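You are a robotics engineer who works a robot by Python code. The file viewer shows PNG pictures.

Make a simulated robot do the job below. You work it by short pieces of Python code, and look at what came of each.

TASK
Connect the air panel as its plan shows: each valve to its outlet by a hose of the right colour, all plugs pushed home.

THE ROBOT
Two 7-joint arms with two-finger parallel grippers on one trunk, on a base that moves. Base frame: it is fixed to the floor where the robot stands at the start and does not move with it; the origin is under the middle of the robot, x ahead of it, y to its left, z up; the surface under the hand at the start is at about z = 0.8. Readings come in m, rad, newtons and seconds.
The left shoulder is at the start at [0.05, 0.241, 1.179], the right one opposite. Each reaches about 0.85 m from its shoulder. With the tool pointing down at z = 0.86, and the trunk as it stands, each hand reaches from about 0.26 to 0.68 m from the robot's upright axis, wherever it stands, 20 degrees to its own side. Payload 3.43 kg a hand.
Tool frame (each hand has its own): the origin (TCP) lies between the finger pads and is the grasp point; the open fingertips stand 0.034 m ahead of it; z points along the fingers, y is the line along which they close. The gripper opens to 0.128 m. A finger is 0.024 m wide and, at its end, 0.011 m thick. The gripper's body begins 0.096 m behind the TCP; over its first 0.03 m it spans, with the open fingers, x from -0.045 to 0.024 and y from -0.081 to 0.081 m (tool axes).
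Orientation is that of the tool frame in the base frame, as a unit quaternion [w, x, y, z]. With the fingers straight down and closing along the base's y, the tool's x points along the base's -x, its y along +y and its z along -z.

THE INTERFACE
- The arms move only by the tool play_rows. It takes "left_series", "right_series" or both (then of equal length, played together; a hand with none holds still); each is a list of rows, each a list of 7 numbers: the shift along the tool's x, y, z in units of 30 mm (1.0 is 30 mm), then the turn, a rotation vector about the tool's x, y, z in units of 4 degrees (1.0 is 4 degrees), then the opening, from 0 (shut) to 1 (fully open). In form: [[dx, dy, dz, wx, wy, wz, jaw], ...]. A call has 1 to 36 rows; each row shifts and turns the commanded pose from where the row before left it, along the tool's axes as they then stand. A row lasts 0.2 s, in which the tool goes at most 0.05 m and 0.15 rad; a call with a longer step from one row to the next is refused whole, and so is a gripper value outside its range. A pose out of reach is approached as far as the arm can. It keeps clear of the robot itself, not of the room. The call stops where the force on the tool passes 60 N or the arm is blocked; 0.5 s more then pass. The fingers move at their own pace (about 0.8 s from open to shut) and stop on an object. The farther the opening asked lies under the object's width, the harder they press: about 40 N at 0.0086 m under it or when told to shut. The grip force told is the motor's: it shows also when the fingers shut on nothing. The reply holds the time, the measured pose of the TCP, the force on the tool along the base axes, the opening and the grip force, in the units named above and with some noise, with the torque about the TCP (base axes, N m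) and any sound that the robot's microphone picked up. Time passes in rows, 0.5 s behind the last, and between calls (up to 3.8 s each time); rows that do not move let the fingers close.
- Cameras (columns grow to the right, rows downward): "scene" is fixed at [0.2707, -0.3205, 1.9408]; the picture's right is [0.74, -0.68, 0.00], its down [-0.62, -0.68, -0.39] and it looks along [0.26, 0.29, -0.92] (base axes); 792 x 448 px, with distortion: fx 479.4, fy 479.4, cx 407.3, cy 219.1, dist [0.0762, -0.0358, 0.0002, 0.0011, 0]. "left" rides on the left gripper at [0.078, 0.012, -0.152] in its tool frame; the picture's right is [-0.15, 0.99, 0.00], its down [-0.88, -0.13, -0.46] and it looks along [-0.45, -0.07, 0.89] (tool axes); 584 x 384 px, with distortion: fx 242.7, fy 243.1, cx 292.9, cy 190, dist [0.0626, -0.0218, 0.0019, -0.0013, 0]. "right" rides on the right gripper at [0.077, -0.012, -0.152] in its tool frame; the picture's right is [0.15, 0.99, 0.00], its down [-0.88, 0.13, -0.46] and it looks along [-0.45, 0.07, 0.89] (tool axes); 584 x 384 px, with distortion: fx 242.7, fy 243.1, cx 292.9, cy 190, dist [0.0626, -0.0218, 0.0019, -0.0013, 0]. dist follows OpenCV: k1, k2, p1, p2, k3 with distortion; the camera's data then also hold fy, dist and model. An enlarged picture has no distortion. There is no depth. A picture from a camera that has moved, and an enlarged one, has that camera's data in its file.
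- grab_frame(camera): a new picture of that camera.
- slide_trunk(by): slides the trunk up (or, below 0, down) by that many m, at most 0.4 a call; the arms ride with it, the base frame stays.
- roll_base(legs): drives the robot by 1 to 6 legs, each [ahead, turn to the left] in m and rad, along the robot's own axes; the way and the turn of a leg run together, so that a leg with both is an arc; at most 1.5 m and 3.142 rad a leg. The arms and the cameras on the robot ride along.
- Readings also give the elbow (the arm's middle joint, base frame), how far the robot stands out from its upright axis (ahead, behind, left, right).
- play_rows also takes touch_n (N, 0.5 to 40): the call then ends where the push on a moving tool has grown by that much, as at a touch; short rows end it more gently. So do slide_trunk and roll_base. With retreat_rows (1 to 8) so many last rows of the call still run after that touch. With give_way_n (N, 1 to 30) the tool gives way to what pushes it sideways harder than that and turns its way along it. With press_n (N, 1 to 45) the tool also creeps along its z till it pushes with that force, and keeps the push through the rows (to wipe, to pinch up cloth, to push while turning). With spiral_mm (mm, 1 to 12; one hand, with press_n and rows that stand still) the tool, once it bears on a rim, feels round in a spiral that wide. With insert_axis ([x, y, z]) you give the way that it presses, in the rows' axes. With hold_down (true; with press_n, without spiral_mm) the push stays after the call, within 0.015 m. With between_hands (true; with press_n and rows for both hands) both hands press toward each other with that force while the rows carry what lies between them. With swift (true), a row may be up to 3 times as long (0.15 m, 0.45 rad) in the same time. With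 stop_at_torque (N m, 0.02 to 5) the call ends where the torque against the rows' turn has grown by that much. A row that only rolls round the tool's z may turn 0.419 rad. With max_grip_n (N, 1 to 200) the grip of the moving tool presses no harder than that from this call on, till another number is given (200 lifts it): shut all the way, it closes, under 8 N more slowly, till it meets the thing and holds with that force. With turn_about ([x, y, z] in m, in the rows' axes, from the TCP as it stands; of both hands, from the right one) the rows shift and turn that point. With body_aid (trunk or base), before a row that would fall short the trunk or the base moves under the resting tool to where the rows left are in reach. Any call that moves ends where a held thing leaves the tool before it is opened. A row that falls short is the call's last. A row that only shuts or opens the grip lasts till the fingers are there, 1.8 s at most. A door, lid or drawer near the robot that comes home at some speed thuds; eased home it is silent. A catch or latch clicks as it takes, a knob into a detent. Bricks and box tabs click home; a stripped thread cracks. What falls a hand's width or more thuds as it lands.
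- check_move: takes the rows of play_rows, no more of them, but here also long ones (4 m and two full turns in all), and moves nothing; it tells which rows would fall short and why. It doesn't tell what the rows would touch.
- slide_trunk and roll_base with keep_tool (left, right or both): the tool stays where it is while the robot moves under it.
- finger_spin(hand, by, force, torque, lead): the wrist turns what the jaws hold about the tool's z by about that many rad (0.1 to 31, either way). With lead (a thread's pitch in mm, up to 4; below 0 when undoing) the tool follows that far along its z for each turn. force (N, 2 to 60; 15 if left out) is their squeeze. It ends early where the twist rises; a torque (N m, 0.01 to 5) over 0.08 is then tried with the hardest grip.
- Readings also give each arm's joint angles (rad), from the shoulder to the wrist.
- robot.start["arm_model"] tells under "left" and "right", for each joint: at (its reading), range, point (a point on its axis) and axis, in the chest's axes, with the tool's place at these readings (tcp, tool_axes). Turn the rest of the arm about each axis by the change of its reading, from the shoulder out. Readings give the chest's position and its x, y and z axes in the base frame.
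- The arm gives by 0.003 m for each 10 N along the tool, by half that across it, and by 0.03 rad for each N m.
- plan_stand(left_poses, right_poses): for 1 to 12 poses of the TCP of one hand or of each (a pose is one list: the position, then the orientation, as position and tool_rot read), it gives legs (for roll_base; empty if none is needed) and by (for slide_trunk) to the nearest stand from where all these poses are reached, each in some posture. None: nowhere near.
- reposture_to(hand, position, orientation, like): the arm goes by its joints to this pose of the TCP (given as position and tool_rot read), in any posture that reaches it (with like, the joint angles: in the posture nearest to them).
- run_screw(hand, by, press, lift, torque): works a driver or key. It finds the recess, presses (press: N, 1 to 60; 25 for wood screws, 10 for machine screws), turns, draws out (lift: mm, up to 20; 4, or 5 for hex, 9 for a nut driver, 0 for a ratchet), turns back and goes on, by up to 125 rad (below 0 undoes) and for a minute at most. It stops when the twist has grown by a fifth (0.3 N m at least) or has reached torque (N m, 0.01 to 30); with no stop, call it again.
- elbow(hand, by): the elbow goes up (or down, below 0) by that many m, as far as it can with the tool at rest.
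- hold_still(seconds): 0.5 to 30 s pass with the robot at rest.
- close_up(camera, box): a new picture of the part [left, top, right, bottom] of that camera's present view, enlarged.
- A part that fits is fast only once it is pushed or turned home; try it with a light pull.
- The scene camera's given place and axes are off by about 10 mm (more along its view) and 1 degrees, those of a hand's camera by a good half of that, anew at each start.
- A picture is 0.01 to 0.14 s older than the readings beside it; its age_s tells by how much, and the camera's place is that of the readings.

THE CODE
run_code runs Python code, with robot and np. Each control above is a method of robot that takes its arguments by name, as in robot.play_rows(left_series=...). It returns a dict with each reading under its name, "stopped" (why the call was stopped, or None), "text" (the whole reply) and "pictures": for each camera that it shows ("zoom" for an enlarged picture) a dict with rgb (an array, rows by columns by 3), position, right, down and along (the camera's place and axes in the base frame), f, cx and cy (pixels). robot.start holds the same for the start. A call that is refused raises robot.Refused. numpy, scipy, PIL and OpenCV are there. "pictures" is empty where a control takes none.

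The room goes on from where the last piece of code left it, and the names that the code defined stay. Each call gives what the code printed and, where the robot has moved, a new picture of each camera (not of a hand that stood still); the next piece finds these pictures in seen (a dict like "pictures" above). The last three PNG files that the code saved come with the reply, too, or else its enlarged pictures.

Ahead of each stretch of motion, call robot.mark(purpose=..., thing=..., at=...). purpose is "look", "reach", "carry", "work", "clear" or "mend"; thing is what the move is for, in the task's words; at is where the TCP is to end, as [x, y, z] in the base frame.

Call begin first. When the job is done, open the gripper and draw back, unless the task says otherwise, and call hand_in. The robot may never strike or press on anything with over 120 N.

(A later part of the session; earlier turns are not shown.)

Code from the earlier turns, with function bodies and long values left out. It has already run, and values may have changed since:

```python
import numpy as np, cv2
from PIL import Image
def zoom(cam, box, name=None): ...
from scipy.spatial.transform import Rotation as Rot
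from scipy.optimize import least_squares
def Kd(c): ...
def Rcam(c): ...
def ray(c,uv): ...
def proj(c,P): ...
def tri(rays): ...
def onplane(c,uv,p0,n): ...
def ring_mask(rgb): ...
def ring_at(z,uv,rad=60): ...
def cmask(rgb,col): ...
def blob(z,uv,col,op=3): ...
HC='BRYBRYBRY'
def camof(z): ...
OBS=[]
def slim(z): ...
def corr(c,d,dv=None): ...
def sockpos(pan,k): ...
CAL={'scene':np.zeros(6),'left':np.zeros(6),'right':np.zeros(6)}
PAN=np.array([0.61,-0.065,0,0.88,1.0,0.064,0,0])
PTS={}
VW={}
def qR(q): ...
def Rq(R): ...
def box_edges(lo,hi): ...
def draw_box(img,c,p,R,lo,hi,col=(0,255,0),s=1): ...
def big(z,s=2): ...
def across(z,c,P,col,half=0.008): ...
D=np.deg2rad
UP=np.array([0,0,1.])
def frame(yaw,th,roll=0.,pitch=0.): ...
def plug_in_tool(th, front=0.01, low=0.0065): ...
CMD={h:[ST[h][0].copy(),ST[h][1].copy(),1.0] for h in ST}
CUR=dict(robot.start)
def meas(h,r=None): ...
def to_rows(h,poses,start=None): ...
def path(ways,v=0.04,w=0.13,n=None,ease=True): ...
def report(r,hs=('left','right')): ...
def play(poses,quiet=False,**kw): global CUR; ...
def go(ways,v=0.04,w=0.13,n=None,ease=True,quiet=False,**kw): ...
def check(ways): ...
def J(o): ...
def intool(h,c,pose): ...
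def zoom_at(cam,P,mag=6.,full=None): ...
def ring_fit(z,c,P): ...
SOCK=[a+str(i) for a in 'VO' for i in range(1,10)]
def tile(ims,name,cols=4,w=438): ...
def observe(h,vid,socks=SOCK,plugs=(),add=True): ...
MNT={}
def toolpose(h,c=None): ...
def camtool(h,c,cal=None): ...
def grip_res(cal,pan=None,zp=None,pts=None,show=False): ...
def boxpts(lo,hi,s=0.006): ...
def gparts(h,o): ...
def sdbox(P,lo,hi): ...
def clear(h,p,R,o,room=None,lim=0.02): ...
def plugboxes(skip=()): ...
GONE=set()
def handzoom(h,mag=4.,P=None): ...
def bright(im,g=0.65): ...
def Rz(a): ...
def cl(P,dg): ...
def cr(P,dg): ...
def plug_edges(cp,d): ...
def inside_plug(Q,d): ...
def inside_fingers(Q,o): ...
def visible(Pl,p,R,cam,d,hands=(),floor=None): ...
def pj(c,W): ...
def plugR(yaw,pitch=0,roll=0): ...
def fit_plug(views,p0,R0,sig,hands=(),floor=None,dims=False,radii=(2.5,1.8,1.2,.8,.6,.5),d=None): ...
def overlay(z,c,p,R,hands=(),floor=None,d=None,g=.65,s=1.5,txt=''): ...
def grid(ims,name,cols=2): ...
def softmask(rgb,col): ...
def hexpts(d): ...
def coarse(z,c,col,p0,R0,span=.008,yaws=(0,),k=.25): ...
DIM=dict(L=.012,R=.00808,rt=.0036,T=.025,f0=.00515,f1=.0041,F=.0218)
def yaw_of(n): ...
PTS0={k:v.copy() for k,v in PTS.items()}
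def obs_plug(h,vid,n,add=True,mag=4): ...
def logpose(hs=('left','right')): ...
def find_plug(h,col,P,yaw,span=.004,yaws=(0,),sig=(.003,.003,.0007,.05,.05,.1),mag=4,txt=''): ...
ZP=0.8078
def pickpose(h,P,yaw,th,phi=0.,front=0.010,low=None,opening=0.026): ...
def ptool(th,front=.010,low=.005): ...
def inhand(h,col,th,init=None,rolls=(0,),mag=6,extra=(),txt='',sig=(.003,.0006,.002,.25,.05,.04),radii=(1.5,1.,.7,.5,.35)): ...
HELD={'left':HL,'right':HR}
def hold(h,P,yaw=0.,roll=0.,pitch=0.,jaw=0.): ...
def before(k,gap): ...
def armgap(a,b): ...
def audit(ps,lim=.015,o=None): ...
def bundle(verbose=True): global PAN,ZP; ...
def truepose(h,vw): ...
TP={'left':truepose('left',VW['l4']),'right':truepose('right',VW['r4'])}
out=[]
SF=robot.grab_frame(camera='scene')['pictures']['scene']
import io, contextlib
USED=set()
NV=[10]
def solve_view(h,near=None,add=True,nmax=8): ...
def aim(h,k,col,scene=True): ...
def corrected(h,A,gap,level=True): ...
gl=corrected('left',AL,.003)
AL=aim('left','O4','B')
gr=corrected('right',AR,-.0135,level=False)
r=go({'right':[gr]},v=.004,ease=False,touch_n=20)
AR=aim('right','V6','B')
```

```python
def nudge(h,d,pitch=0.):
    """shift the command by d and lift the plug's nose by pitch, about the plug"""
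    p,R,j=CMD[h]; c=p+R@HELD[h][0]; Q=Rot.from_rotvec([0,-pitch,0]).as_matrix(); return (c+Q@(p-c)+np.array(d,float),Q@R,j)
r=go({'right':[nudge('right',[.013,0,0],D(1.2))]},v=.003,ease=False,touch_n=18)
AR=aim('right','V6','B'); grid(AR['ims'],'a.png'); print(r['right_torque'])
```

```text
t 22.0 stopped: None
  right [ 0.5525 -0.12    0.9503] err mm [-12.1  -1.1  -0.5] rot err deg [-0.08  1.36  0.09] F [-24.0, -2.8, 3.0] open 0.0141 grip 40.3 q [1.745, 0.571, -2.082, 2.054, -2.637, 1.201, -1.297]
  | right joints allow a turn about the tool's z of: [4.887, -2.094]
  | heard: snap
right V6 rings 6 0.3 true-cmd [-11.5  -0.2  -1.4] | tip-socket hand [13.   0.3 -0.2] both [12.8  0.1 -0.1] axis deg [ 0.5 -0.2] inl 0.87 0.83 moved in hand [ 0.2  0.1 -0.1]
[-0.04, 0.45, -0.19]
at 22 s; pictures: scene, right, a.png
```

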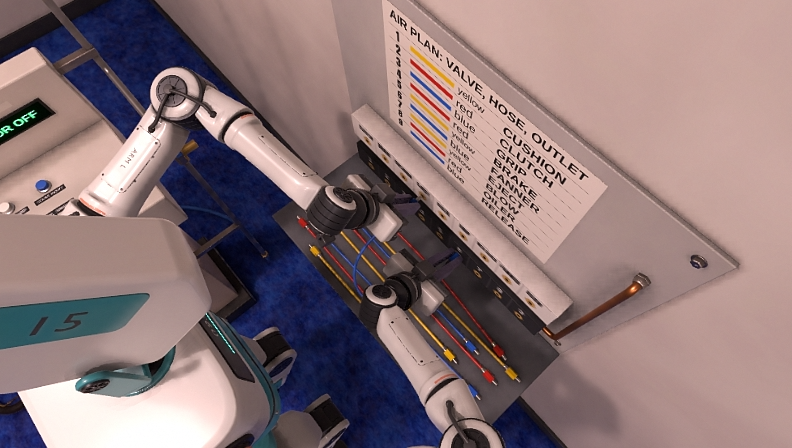

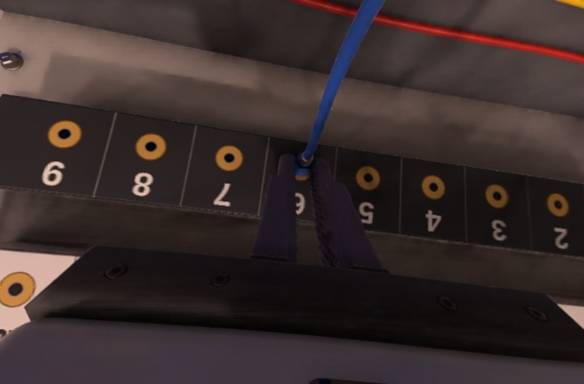

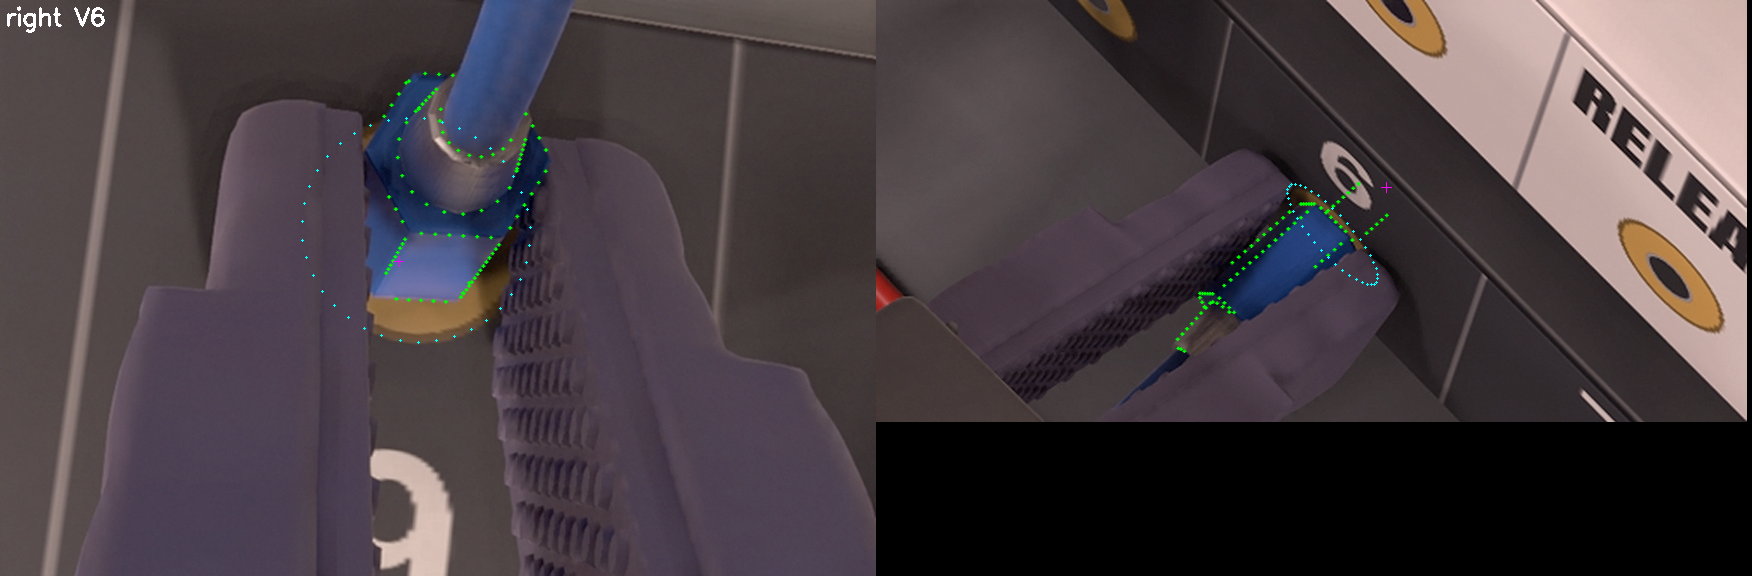

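```python
robot.mark(purpose='work',thing='blue plug in valve 6, light pull',at=(CMD['right'][0]-[.017,0,0]).tolist())
r=go({'right':[nudge('right',[-.0175,0,0],D(-1.5))]},v=.007,ease=False)
AR=aim('right','V6','B')
```

```text
t 22.9 stopped: None
  right [ 0.5524 -0.1199  0.9503] err mm [ 4.7 -1.  -1.1] rot err deg [-0.08 -0.14 -0.16] F [7.0, 0.1, -3.7] open 0.0141 grip 39.6 q [1.747, 0.574, -2.08, 2.07, -2.644, 1.216, -1.29]
  | right joints allow a turn about the tool's z of: [4.887, -2.094]
right V6 rings 6 0.34 true-cmd [ 5.4 -0.2 -2.1] | tip-socket hand [13.1  0.2 -0.2] both [12.8 -0.   0. ] axis deg [ 0.2 -0. ] inl 0.87 0.83 moved in hand [ 0. -0.  0.]
at 23 s; pictures: scene, left, 384_zoom.png, 387_zoom.png, 388_zoom.png
```

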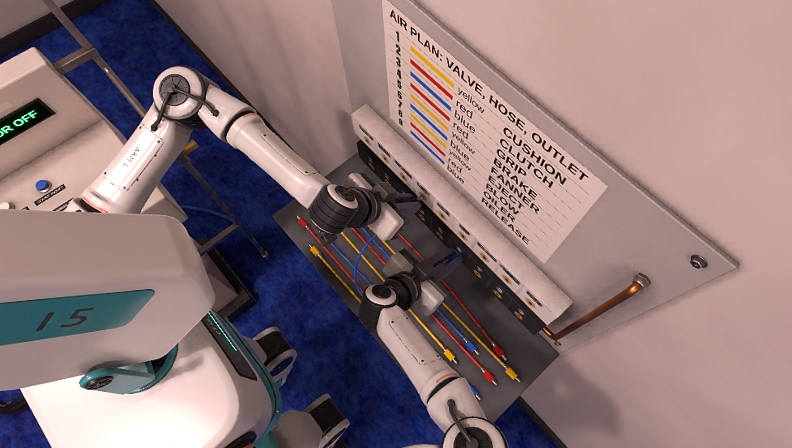

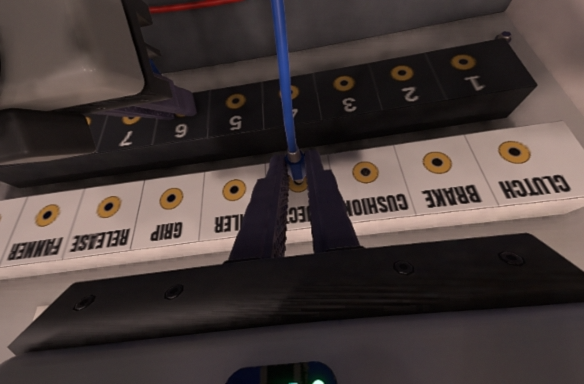

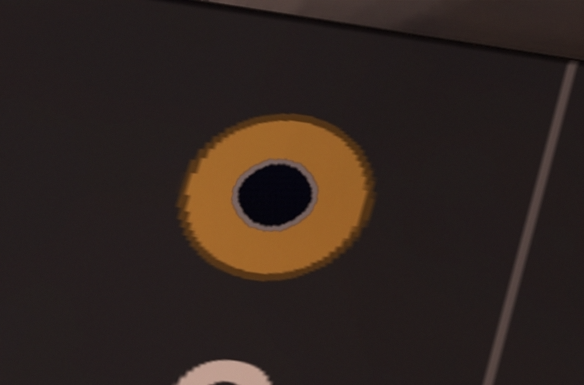

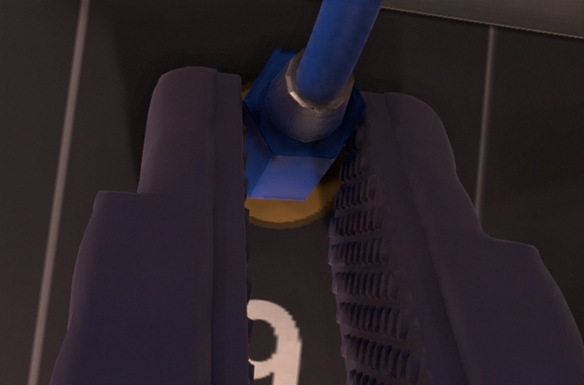

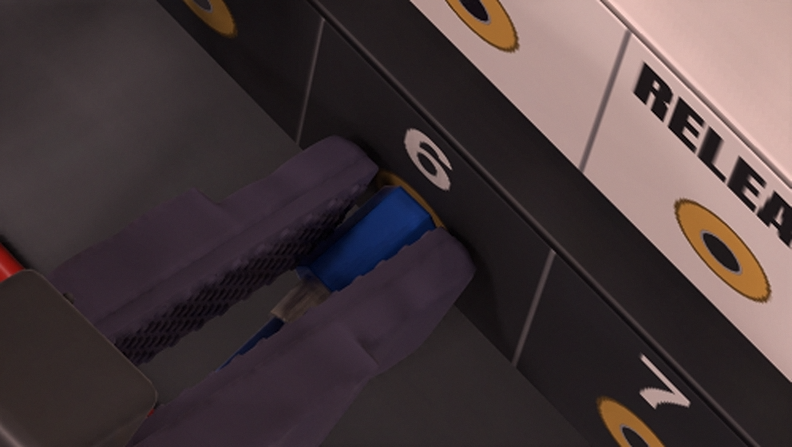

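```python
def push_rows(h,A,over=.013,level=False,gap0=.001,step=.0045,pitch=.17):
    """line up at gap0, then push in 13 mm and 'over' more for the arm's give; the nose is lifted against the wrist's give"""
    g=corrected(h,A,gap0,level); keep=CMD[h]; CMD[h]=list(g); tot=gap0+.013+over; N=int(np.ceil(tot/step)); rows=[g]
    for s in np.arange(1,N+1)/N*tot:
        load=np.clip((s-gap0-.005)/(tot-gap0-.005),0,1)*over
        rows.append(nudge(h,[s,0,0],D(pitch*load*1e3)))
    home=nudge(h,[gap0+.013,0,0]); CMD[h]=keep
    return rows,home
USED.add('V6')
rows,homeL=push_rows('left',AL)
rel=nudge('right',[.002,0,0]); relR=(rel[0],rel[1],J(.026))
robot.mark(purpose='work',thing='blue plug into outlet EJECT',at=homeL[0].tolist())
r=play({'left':[rows[0]]*2+rows[1:],'right':[relR]*(len(rows)+1)},touch_n=30)
AL=aim('left','O4','B'); grid(AL['ims'],'a.png')
```

```text
t 25.5 stopped: None
  left [0.5561 0.0009 1.0611] err mm [-12.1  -0.2  -0. ] rot err deg [0.32 1.69 0.18] F [-23.1, 4.1, 2.9] open 0.0143 grip 40.4 q [1.918, 0.22, -1.772, 1.667, -1.918, 1.346, -1.63]
  right [ 0.5513 -0.1212  0.9504] err mm [ 1.6 -2.3 -1. ] rot err deg [-0.13 -0.24 -0.06] F [-0.1, -1.2, -0.5] open 0.0263 grip 0.0 q [1.744, 0.574, -2.08, 2.065, -2.644, 1.213, -1.292]
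  | left joints allow a turn about the tool's z of: [1.396, -5.236]
  | right joints allow a turn about the tool's z of: [4.887, -2.094]
  | heard: snap
left O4 rings 9 1.04 true-cmd [-11.7  -0.2  -0.2] | tip-socket hand [12.8 -0.1 -0.2] both [12.7 -0.1 -0.2] axis deg [-0.4  1.1] inl 0.8 0.85 moved in hand [ 0.  -0.1 -0.1]
at 26 s; pictures: scene, right, left, a.png
```

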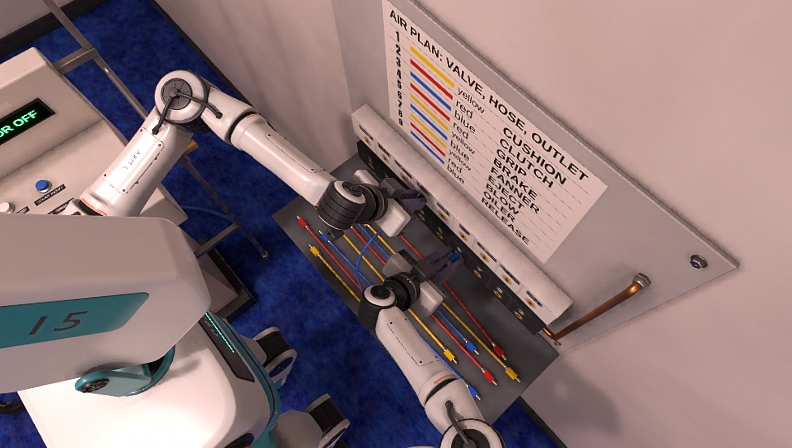

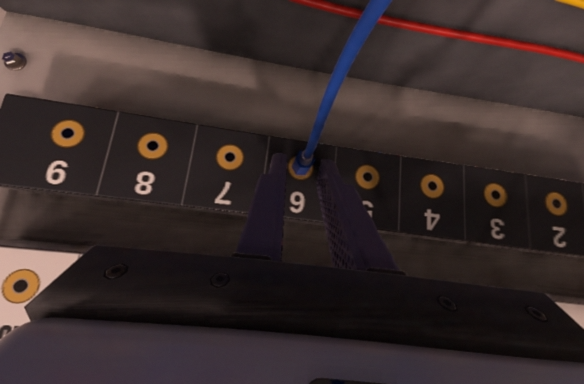

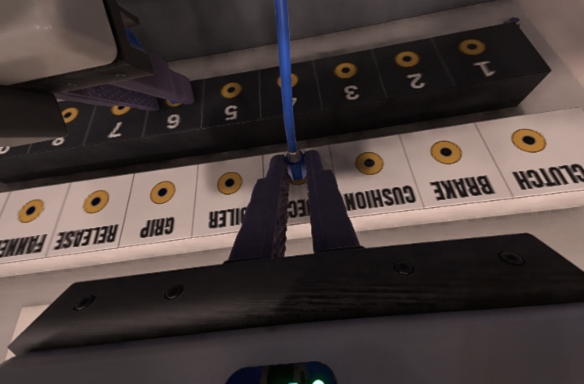

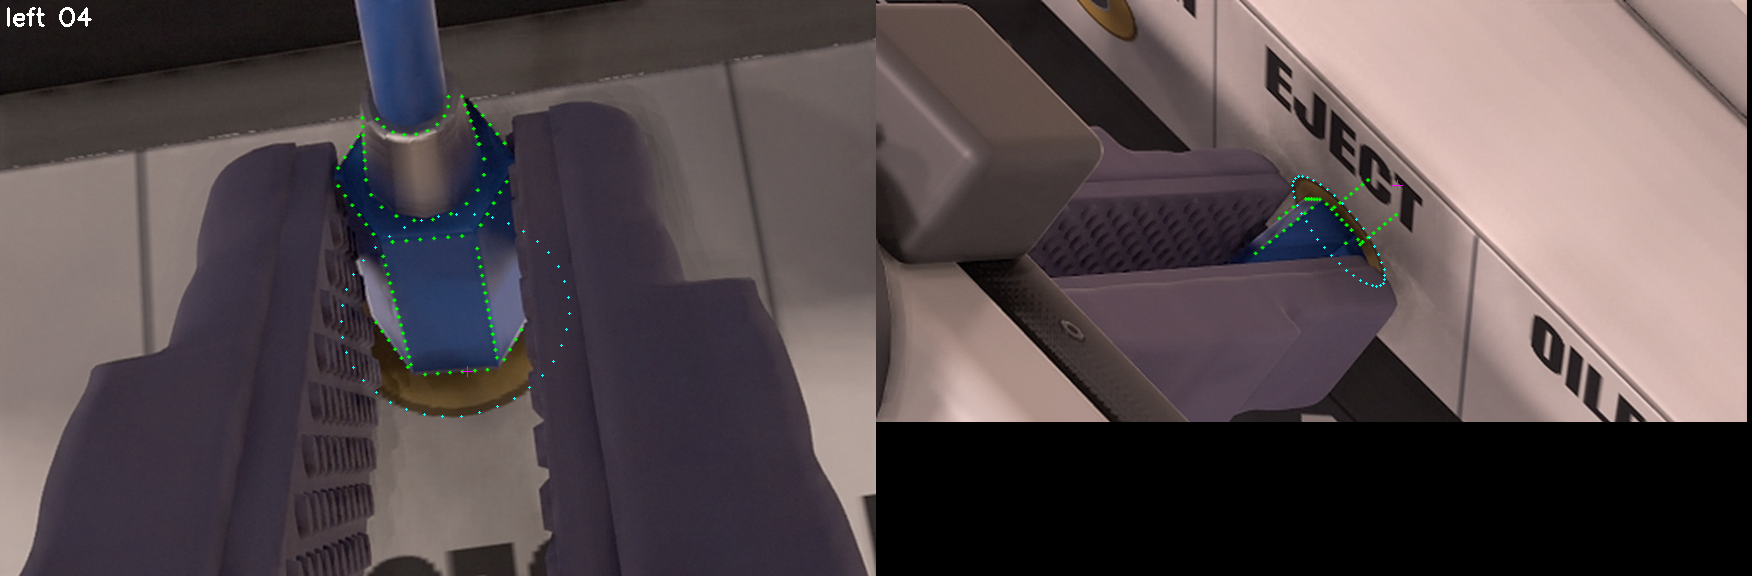

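```python
def pulled(home,d=.004): return (home[0]-[d,0,0],home[1],0)
robot.mark(purpose='work',thing='blue plug in outlet EJECT, light pull',at=pulled(homeL)[0].tolist())
r=go({'left':[pulled(homeL)]},v=.007,ease=False)
AL=aim('left','O4','B')
if AL['e'][0]>.0118 and r['left_contact_force'][0]>3:
    USED.add('O4')
    robot.mark(purpose='clear',thing='blue hose',at=(homeL[0]-homeL[1][:,2]*.05).tolist())
    ps=path({'left':[(homeL[0]-[.002,0,0]-homeL[1][:,2]*.05,homeL[1],J(.028))],'right':[(CMD['right'][0]-CMD['right'][1][:,2]*.035+[0,0,.025],CMD['right'][1],J(.028))]},v=.025)
    ps['left']=[(homeL[0]-[.002,0,0],homeL[1],J(.028))]*2+ps['left']; ps['right']=[tuple(CMD['right'])]*2+ps['right']
    r=play(ps)
z=zoom('scene',[290,150,560,400],'b.png')
```

```text
t 26.7 stopped: None
  left [0.556  0.0011 1.0611] err mm [ 3.8  0.  -0.8] rot err deg [-0.04 -0.52  0.17] F [8.1, -0.6, -0.6] open 0.0143 grip 39.8 q [1.922, 0.229, -1.765, 1.686, -1.922, 1.349, -1.618]
  | left joints allow a turn about the tool's z of: [1.396, -5.236]
left O4 rings 9 1.2 true-cmd [ 4.2 -0.1 -0.9] | tip-socket hand [12.9 -0.1 -0.3] both [12.5 -0.1 -0.1] axis deg [-0.3  1.1] inl 0.79 0.83 moved in hand [-0.1 -0.   0. ]
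t 28.6 stopped: None
  left [0.525  0.0009 1.1007] err mm [ 1.6 -0.4 -0.6] rot err deg [0.   0.1  0.06] F [-0.2, -0.2, 0.2] open 0.0278 grip 0.0 q [2.004, 0.25, -1.695, 1.759, -1.827, 1.435, -1.606]
  right [ 0.5254 -0.1211  0.994 ] err mm [ 3.5 -1.1 -3.6] rot err deg [-0.08 -0.24 -0.16] F [-0.2, 0.8, -0.1] open 0.0333 grip 0.2 q [1.876, 0.616, -2.047, 2.206, -2.52, 1.281, -1.306]
  | left joints allow a turn about the tool's z of: [1.396, -4.887]
  | right joints allow a turn about the tool's z of: [5.061, -2.094]
at 29 s; pictures: scene, right, left, b.png
```

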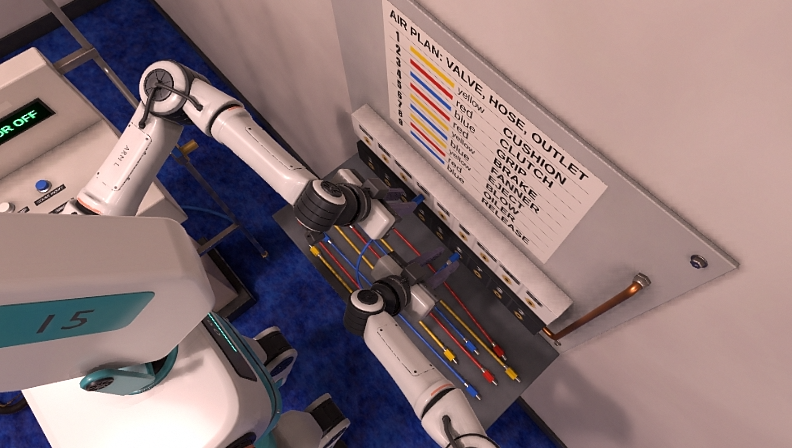

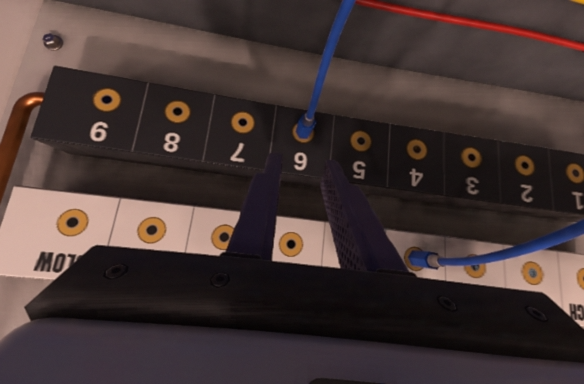

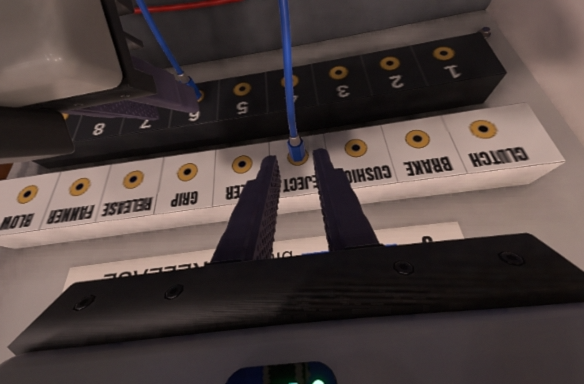

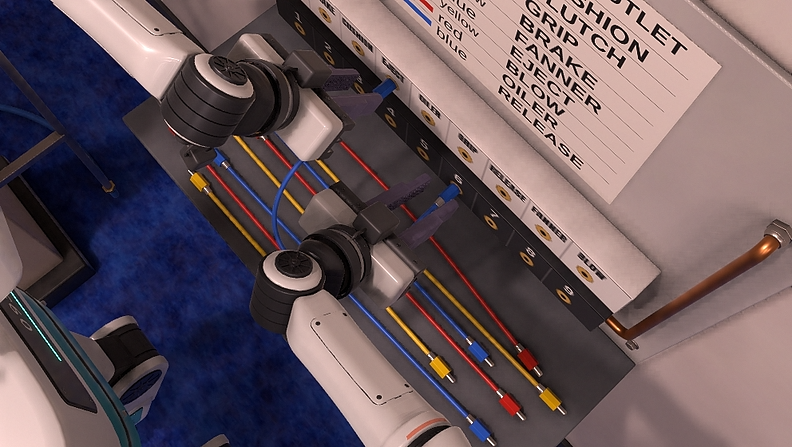

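```python
from scipy.optimize import minimize
LH=0.5-2*DIM['F']; NS=22
def rod(A,B,Lg,tw0=0.,ta=(-1,0,0),tb=(1,0,0),init=None,GJ=.75,floor=.803):
    """hose from ferrule end A (leaving along ta) to B (arriving along tb); tw0 = sum of the two plugs' rolls about +x"""
    ds=LH/NS; ta=np.array(ta,float); tb=np.array(tb,float)
    if init is None:
        s=np.linspace(0,1,NS+1)[1:-1,None]; X=A+(B-A)*(.5-.5*np.cos(np.pi*s))+np.sin(np.pi*s)**.7*np.array([-.17,0,-.05])
    else: X=init[1:-1]
    def twist(T):
        # parallel transport of 'up' from A to B, as the sum of signed solid angles about the vertical
        a,b=T[:-1],T[1:]; n=UP
        return -2*np.sum(np.arctan2(np.cross(a,b)@n,1+a@n+b@n+(a*b).sum(1)))
    def res(x):
        P=np.r_[[A],x.reshape(-1,3),[B]]; E=np.diff(P,axis=0); l=np.linalg.norm(E,axis=1); T=np.r_[[ta],E/l[:,None],[tb]]
        k=np.diff(T,axis=0); wk=np.r_[2,np.ones(NS-1),2]
        tw=(twist(T)-ref)
        return np.r_[(k*np.sqrt(wk/ds)[:,None]).ravel(),(l-ds)*6000,np.sqrt(2*ds/Lg**3*(P[1:-1,2]+3.)),np.minimum(P[1:-1,2]-floor,0)*1500,np.sqrt(GJ/LH)*tw]
    sg=np.sign(B[1]-A[1]); ref=twist(np.array([[-1.,0,0],[0,sg,0],[1,0,0]]))+tw0*TWS
    s=least_squares(res,X.ravel(),x_scale=.01,max_nfev=400,xtol=1e-9,ftol=1e-12)
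    return np.r_[[A],s.x.reshape(-1,3),[B]]
TWS=1
def fer(k): return sockpos(PAN,k)-[DIM['L']+DIM['F'],0,0]
import time; t0=time.time()
pics={h:robot.grab_frame(camera=h)['pictures'][h] for h in('left','right')}; pics['scene']=zoom('scene',[310,170,490,320])
ims={h:big(pics[h],1.5) for h in pics}
for Lg,col in((.09,(0,255,0)),(.12,(255,255,0)),(.16,(255,0,255)),(.22,(0,255,255))):
    P=rod(fer('O4'),fer('V6'),Lg); print(Lg,'min x',P[:,0].min().round(3),'min z',P[:,2].min().round(3),P[NS//2],round(time.time()-t0,1))
    for h in pics:
        c=corr(pics[h],CAL[h]); Q=(P-c['position'])@Rcam(c); ok=(Q[:,2]>.02)&(np.abs(Q[:,0]/Q[:,2])<1.3)&(np.abs(Q[:,1]/Q[:,2])<.9)
        for u in proj(c,P[ok])*1.5: cv2.circle(ims[h],(int(u[0]),int(u[1])),2,col,-1)
grid([ims['left'],ims['right']],'a.png'); grid([ims['scene']],'b.png',1)
```

```text
0.09 min x 0.444 min z 0.837 [ 0.4455 -0.0059  0.8568] 3.2
0.12 min x 0.399 min z 0.878 [ 0.3987 -0.0186  0.9008] 3.7
0.16 min x 0.377 min z 0.909 [ 0.3773 -0.0379  0.9413] 4.2
0.22 min x 0.372 min z 0.922 [ 0.3718 -0.0504  0.965 ] 4.7
at 29 s; pictures: a.png, b.png
```

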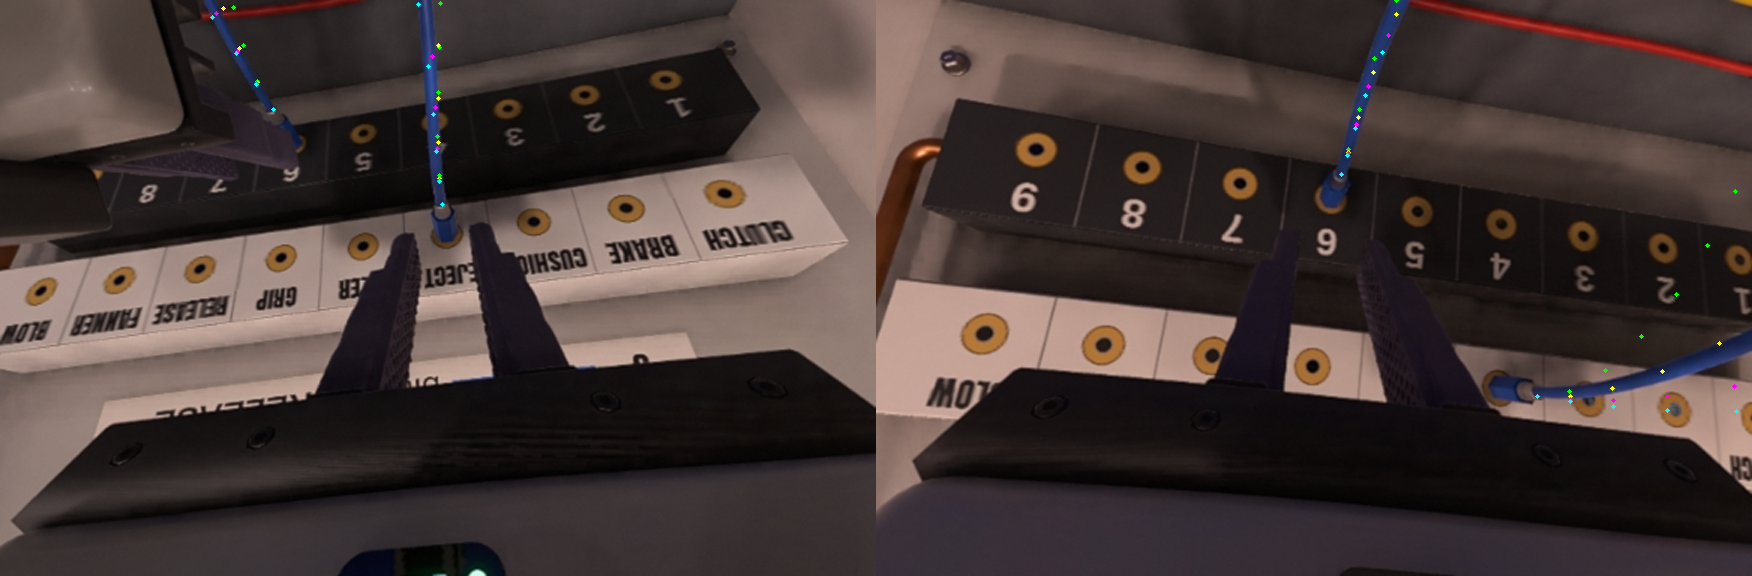

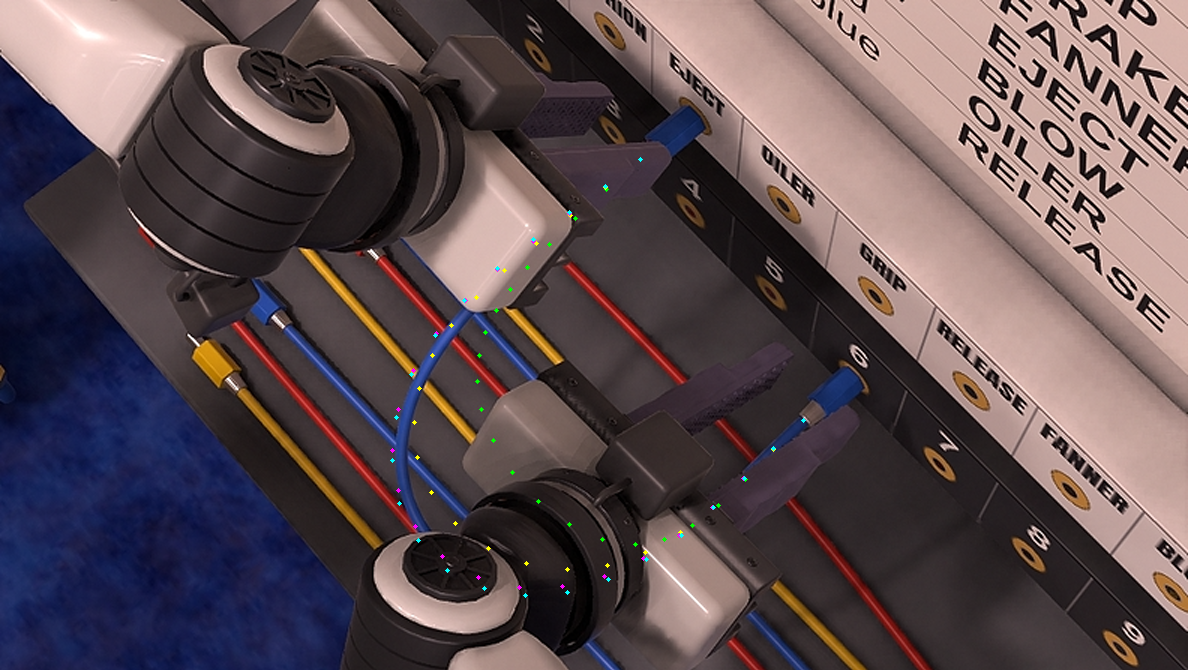

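```python
LG=.135
zg=zoom('scene',[318,160,450,260]); c=corr(zg,CAL['scene']); im=big(zg,2)
BX=[((-.025,-.064,-.142),(.025,.064,-.096)),((-.06,-.017,-.135),(-.026,.017,-.10)),((.066,-.003,-.18),(.098,.027,-.145))]
tp,tR=toolpose('left')
for lo,hi in BX: draw_box(im,c,tp,tR,lo,hi,s=2)
for zc,rad in((-.15,.036),(-.18,.036)):
    for t in np.linspace(0,6.28,60):
        u=proj(c,tp+tR@[rad*np.cos(t),rad*np.sin(t),zc])*2; cv2.circle(im,(int(u[0]),int(u[1])),1,(255,255,0),-1)
u=proj(c,tp+tR@[0,0,-.236])*2; cv2.circle(im,(int(u[0]),int(u[1])),int(.055*c['f']*2/np.linalg.norm(tp+tR@[0,0,-.236]-c['position'])),(255,0,255),1)
Image.fromarray(im).save('a.png')
zg=zoom('scene',[335,240,467,340]); c=corr(zg,CAL['scene']); im=big(zg,2); tp,tR=toolpose('right')
for lo,hi in BX[:2]: draw_box(im,c,tp,tR,lo,hi,s=2)
u=proj(c,tp+tR@[0,0,-.236])*2; cv2.circle(im,(int(u[0]),int(u[1])),int(.055*c['f']*2/np.linalg.norm(tp+tR@[0,0,-.236]-c['position'])),(255,0,255),1)
Image.fromarray(im).save('b.png')
```

```text
at 29 s; pictures: a.png, b.png
```

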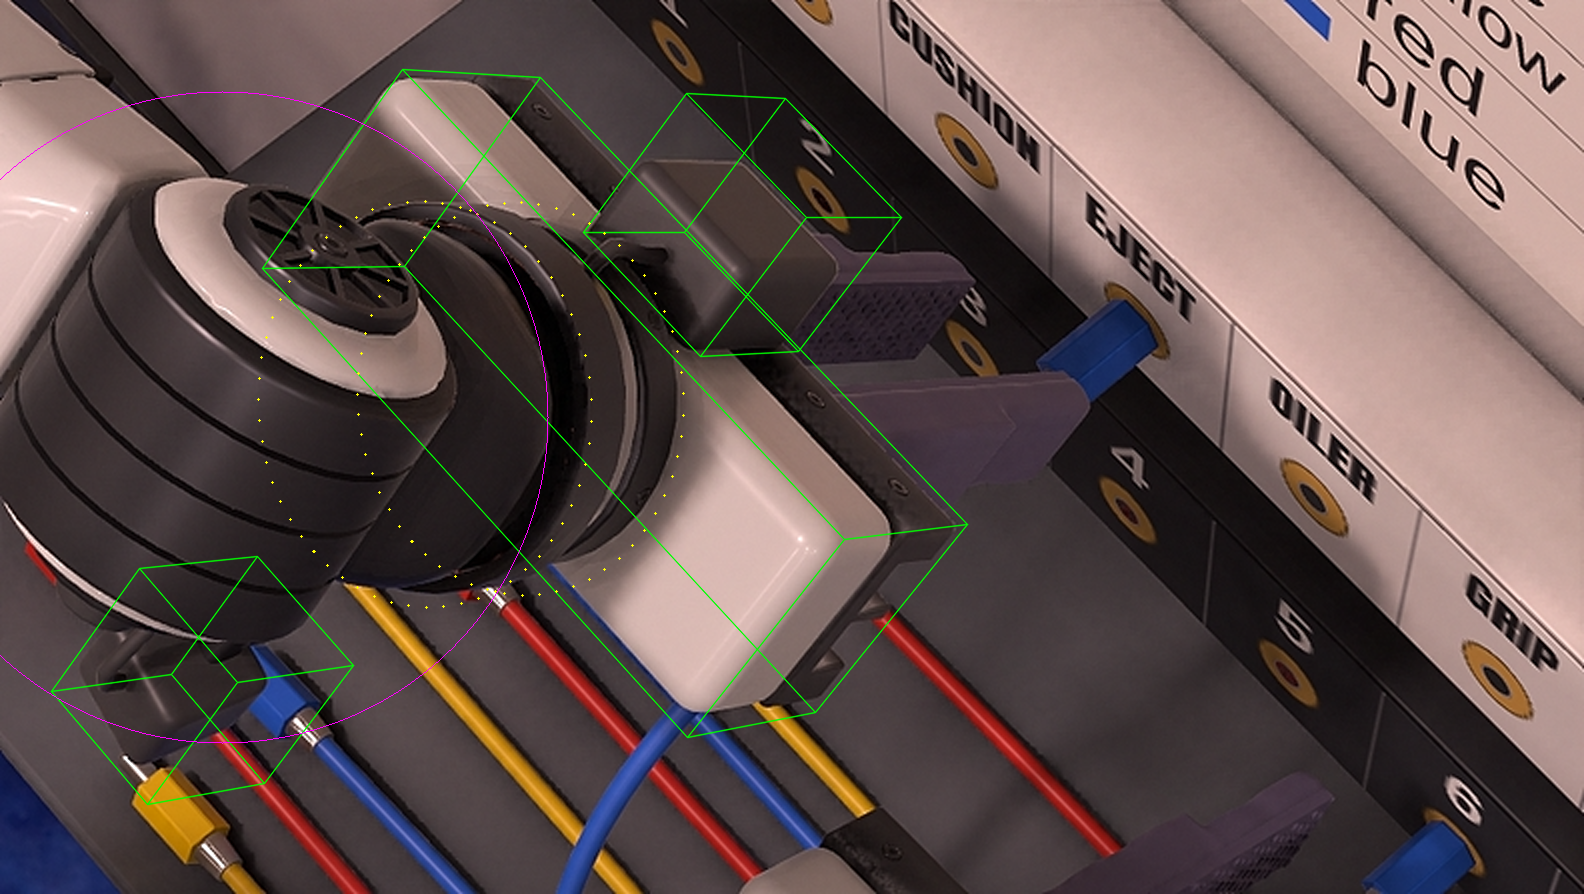

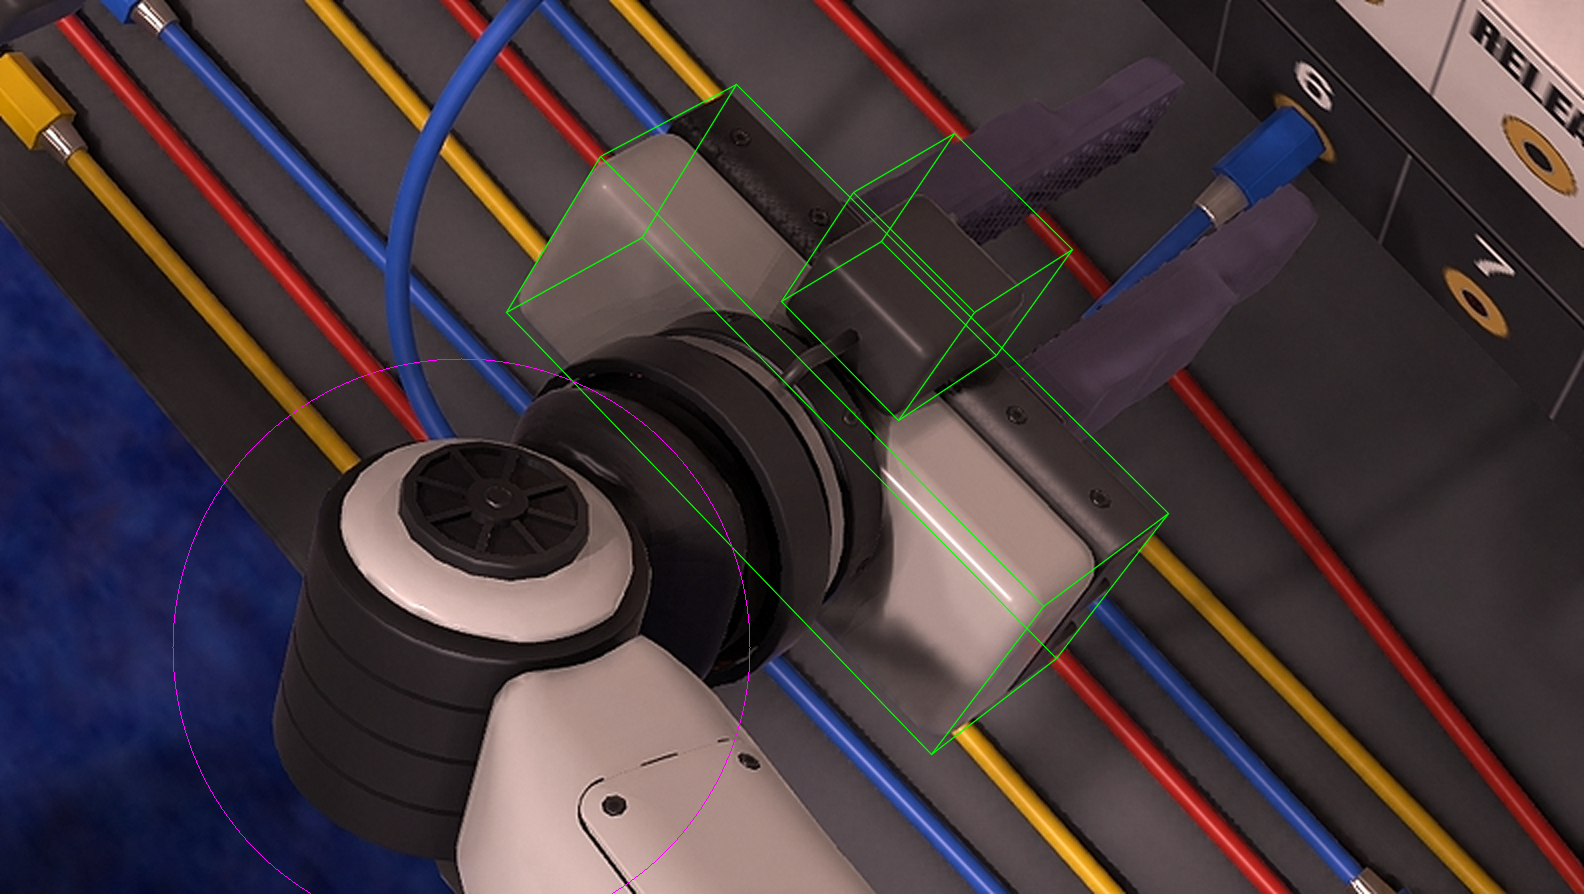

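```python
def gboxes(h,o):
    s=1 if h=='left' else -1
    return {'f1':((-.0125,o/2,-.012),(.0125,o/2+.011,.034)),'f2':((-.0125,-o/2-.011,-.012),(.0125,-o/2,.034)),'f3':((-.0135,o/2,-.096),(.0135,o/2+.017,-.012)),'f4':((-.0135,-o/2-.017,-.096),(.0135,-o/2,-.012)),
     'body':((-.024,-.063,-.14),(.024,.063,-.096)),'lump':((-.053,-.016,-.134),(-.024,.016,-.102)),'cam':((.065,s*.012-.016,-.18),(.097,s*.012+.016,-.147)),'stalk':((.03,s*.008-.008,-.178),(.066,s*.008+.008,-.155))}
def gsdf(h,p,R,o,W,parts=False):
    Q=(W-p)@R; d={k:sdbox(Q,*b) for k,b in gboxes(h,o).items()}
    d['wrist']=np.minimum(np.linalg.norm(Q-[0,0,-.236],axis=1)-.054,np.maximum(np.hypot(Q[:,0],Q[:,1])-.037,np.abs(Q[:,2]+.18)-.04))
    if parts: return {k:v.min() for k,v in d.items()}
    return np.min(list(d.values()),0)
def gparts(h,o):
    B=gboxes(h,o); P={'finger':np.concatenate([boxpts(*B[k],.004) for k in('f1','f2','f3','f4')]),'body':boxpts(*B['body']),'lump':boxpts(*B['lump']),'cam':np.r_[boxpts(*B['cam']),boxpts(*B['stalk'])]}
    a=np.linspace(0,2*np.pi,30,endpoint=False); u=np.random.RandomState(0).randn(600,3)
    P['wrist']=np.r_[np.array([[.037*np.cos(t),.037*np.sin(t),z] for t in a for z in np.arange(-.2,-.14,.008)]),u/np.linalg.norm(u,axis=1)[:,None]*.056+[0,0,-.236]]
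    return P
CON={'A':(1,3,'Y'),'B':(2,1,'R'),'C':(3,6,'B'),'D':(4,2,'R'),'E':(5,8,'Y'),'F':(6,4,'B'),'G':(7,9,'Y'),'H':(8,5,'R'),'I':(9,7,'B')}
def dense(P,k=4): t=np.arange(len(P)); return np.stack([np.interp(np.linspace(0,len(P)-1,(len(P)-1)*k+1),t,P[:,i]) for i in range(3)],1)
LOOP={n:dense(rod(fer(f'O{o}'),fer(f'V{v}'),LG)) for n,(v,o,c) in CON.items()}
RIG={n:np.array([sockpos(PAN,k)-[d,0,0] for k in(f'V{v}',f'O{o}') for d in(.004,.012,.02,.028)]) for n,(v,o,c) in CON.items()}
for n in LOOP: print(n,'minx',LOOP[n][:,0].min().round(3),'minz',LOOP[n][:,2].min().round(3),LOOP[n][[16,32,44,56,72]].round(3).tolist())
NAMES=list(CON)
def pen(h,p,R,o=.026):
    out=[]
    for n in NAMES:
        d=gsdf(h,p,R,o,LOOP[n])-.003; rg=gsdf(h,p,R,o,RIG[n]).min()-.008
        w=1+3*np.clip((LOOP[n][:,0]-.48)/.07,0,1)   # the hose gives less near its plugs
        out.append((np.clip(.004-d,0,None)*w).sum()*30+(0.15 if d.min()<0 else 0)+(50 if rg<.004 else 0))
    return np.array(out)
THS=[22,30,40,50]; PK={}; VI={}; OI={}
for i in range(1,9):
    for e,h in(('L','left'),('R','right')):
        n=f'h{i}{e}'
        for th in THS:
            for ph in(0,8):
                p,R=pickpose(h,np.r_[PTS[n],ZP],yaw_of(n),D(th),D(ph)); PK[n,th,ph]=pen(h,p,R)+pen(h,p+[0,0,.025],R)*.5
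ROLLS=[-90,-75,-60,-45,-30,-15,0,15,30,45,60,75,90]
for n,(v,o,c) in CON.items():
    for h in('left','right'):
        for th in THS:
            for ro in ROLLS:
                for k,T in((f'V{v}',VI),(f'O{o}',OI)):
                    R=frame(0,D(th),D(ro)); p=sockpos(PAN,k)-[.012,0,0]-R@plug_in_tool(D(th),.010,.005)
                    T[n,h,th,ro]=pen(h,p,R,.02)+.5*pen(h,p-[.025,0,0],R,.02)
np.set_printoptions(precision=1)
print('     ',NAMES)
for i in range(1,9):
    for e in 'LR': print(f'h{i}{e}',PK[f'h{i}{e}',22,0],PK[f'h{i}{e}',40,0])
np.set_printoptions(precision=4)
```

```text
A minx 0.387 minz 0.893 [[0.477, 0.052, 1.014], [0.412, 0.055, 0.964], [0.387, 0.089, 0.919], [0.405, 0.141, 0.894], [0.475, 0.179, 0.907]]
B minx 0.379 minz 0.891 [[0.476, 0.196, 1.02], [0.407, 0.207, 0.977], [0.379, 0.186, 0.928], [0.401, 0.142, 0.893], [0.476, 0.116, 0.904]]
C minx 0.397 minz 0.899 [[0.477, -0.119, 1.01], [0.417, -0.097, 0.958], [0.397, -0.055, 0.92], [0.412, 0.001, 0.9], [0.475, 0.051, 0.91]]
D minx 0.387 minz 0.893 [[0.477, 0.13, 1.014], [0.412, 0.127, 0.964], [0.387, 0.093, 0.919], [0.405, 0.041, 0.894], [0.475, 0.003, 0.907]]
E minx 0.397 minz 0.899 [[0.477, -0.238, 1.01], [0.417, -0.217, 0.958], [0.397, -0.175, 0.92], [0.412, -0.119, 0.9], [0.475, -0.069, 0.91]]
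F minx 0.387 minz 0.893 [[0.477, 0.01, 1.014], [0.412, 0.007, 0.964], [0.387, -0.027, 0.919], [0.405, -0.079, 0.894], [0.475, -0.117, 0.907]]
G minx 0.387 minz 0.893 [[0.476, -0.308, 1.014], [0.411, -0.304, 0.964], [0.387, -0.271, 0.919], [0.405, -0.219, 0.894], [0.475, -0.181, 0.907]]
H minx 0.397 minz 0.899 [[0.477, -0.059, 1.01], [0.417, -0.08, 0.958], [0.397, -0.123, 0.92], [0.412, -0.179, 0.9], [0.475, -0.229, 0.91]]
I minx 0.387 minz 0.893 [[0.476, -0.17, 1.014], [0.411, -0.173, 0.964], [0.387, -0.207, 0.919], [0.405, -0.258, 0.894], [0.475, -0.297, 0.907]]
      ['A', 'B', 'C', 'D', 'E', 'F', 'G', 'H', 'I']
h1L [108.5  82.8   0.   81.8   0.    0.    0.    0.    0. ] [ 75.2  26.2  95.7  82.4   0.  131.1   0.   75.5   0. ]
h1R [  0.    0.    0.    0.  113.3   0.    0.    0.   83.3] [  0.    0.  101.1   0.    0.   75.8  51.9 102.  115.4]
h2L [27.5  0.  60.2  0.   0.  76.6  0.   0.   0. ] [  0.    0.   61.9  58.1   7.9   8.4   0.  137.5   0. ]
h2R [  0.    0.    0.    0.   65.9   0.  112.    0.   56.7] [  0.    0.    0.    0.  104.4   0.    6.6  55.4 139.1]
h3L [59.2  0.3  0.  29.4  0.   0.   0.   0.   0. ] [ 53.6 100.7   2.5   0.3   0.    9.9   0.    0.    0. ]
h3R [ 0.   0.   0.2  0.   2.7  0.   0.  57.3 27.7] [  0.    0.   42.9   0.    2.4   0.  104.2  15.2   0.5]
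h4L [17.8  6.2  0.   0.5  0.   1.1  0.   0.   0. ] [ 2.2  0.7 19.7  0.   0.  26.1  0.  11.1  0. ]
h4R [ 0.   0.   0.   0.  15.1  0.   3.1  0.   5.9] [ 0.   0.   1.9  0.   3.6  0.   0.8 15.4 41. ]
h5L [0.5 6.9 0.  5.  0.  0.  0.  0.  0. ] [20.5  1.8  0.5  9.6  0.   0.   0.   0.   0. ]
h5R [ 0.   0.   4.4  0.   9.6  0.   1.3  2.8 20.6] [ 0.   0.  17.6  0.   5.2  0.   6.3 18.7  2.4]
h6L [7.7 2.7 0.  8.  0.  3.9 0.  0.  0. ] [14.2  0.7  5.   3.8  0.  17.   0.   0.   0. ]
h6R [0.  0.  0.  0.  2.6 0.  9.8 0.  3.3] [ 0.   0.   0.   0.  16.   0.   3.3  5.  16.5]
h7L [0.6 6.4 0.  1.1 0.  0.  0.  0.  0. ] [7.7 2.  0.  7.7 0.  0.  0.  0.  0. ]
h7R [0.  0.  0.  0.  9.9 0.  0.6 0.  2.9] [0.  0.  0.2 0.  7.2 0.  3.  2.3 8.6]
h8L [8.6 0.  0.  4.3 0.  0.  0.  0.  0. ] [5.7 0.  0.  4.2 0.  1.1 0.  0.  0. ]
h8R [ 0.   0.   0.   0.   0.   0.  10.8  0.   0. ] [0.  0.  0.  0.  0.1 0.  5.7 0.  0.9]
at 29 s; pictures: none, as the robot has not moved
```

```python
GONE.add('h0'); YAW={n:yaw_of(n) for n in PTS}
def scene_plug(n,span=.008,yaws=(-16,-8,0,8,16),P=None,upd=True):
    P=np.r_[PTS[n],ZP] if P is None else np.array(P); z=zoom_at('scene',P,8,SF); c=corr(z,CAL['scene'])
    p,R=coarse(z,c,HC[int(n[1])],P,plugR(YAW[n],0,np.pi/6),span,D(np.array(yaws)),k=.4)
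    p,R,info=fit_plug([(z,c)],p,R,[.002,.002,.0001,.05,.02,.1],floor=.8,radii=(2,1.4,1.,.7,.5))
    y=np.arctan2(R[1,0],R[0,0]); print(n,p,'moved',np.round((p-P)[:2]*1e3,1),'yaw',round(np.rad2deg(y),1),round(info['inl'],2))
    if upd and info['inl']>.6: PTS[n]=p[:2]; YAW[n]=y
    return overlay(z,c,p,R,floor=.8,s=.73,txt=n)
out=[scene_plug(n) for n in('h1R','h2R','h3R','h4R','h5R','h6R')]
grid(out,'a.png',3)
z=zoom('scene',[290,150,420,260],'b.png')
```

```text
h1R [ 0.5436 -0.323   0.8082] moved [-7.6  4.1] yaw -93.2 0.83
h2R [ 0.5195 -0.3741  0.808 ] moved [0.1 0.1] yaw -88.8 0.88
h3R [ 0.4937 -0.2736  0.8085] moved [-0.2 -0. ] yaw -90.0 0.95
h4R [ 0.4774 -0.3453  0.8079] moved [-0.1 -0.1] yaw -89.6 0.93
h5R [ 0.4439 -0.2554  0.8079] moved [-0.1 -0. ] yaw -90.4 0.87
h6R [ 0.4286 -0.3423  0.8079] moved [-0.  -0.1] yaw -87.5 0.89
at 29 s; pictures: a.png, b.png
```

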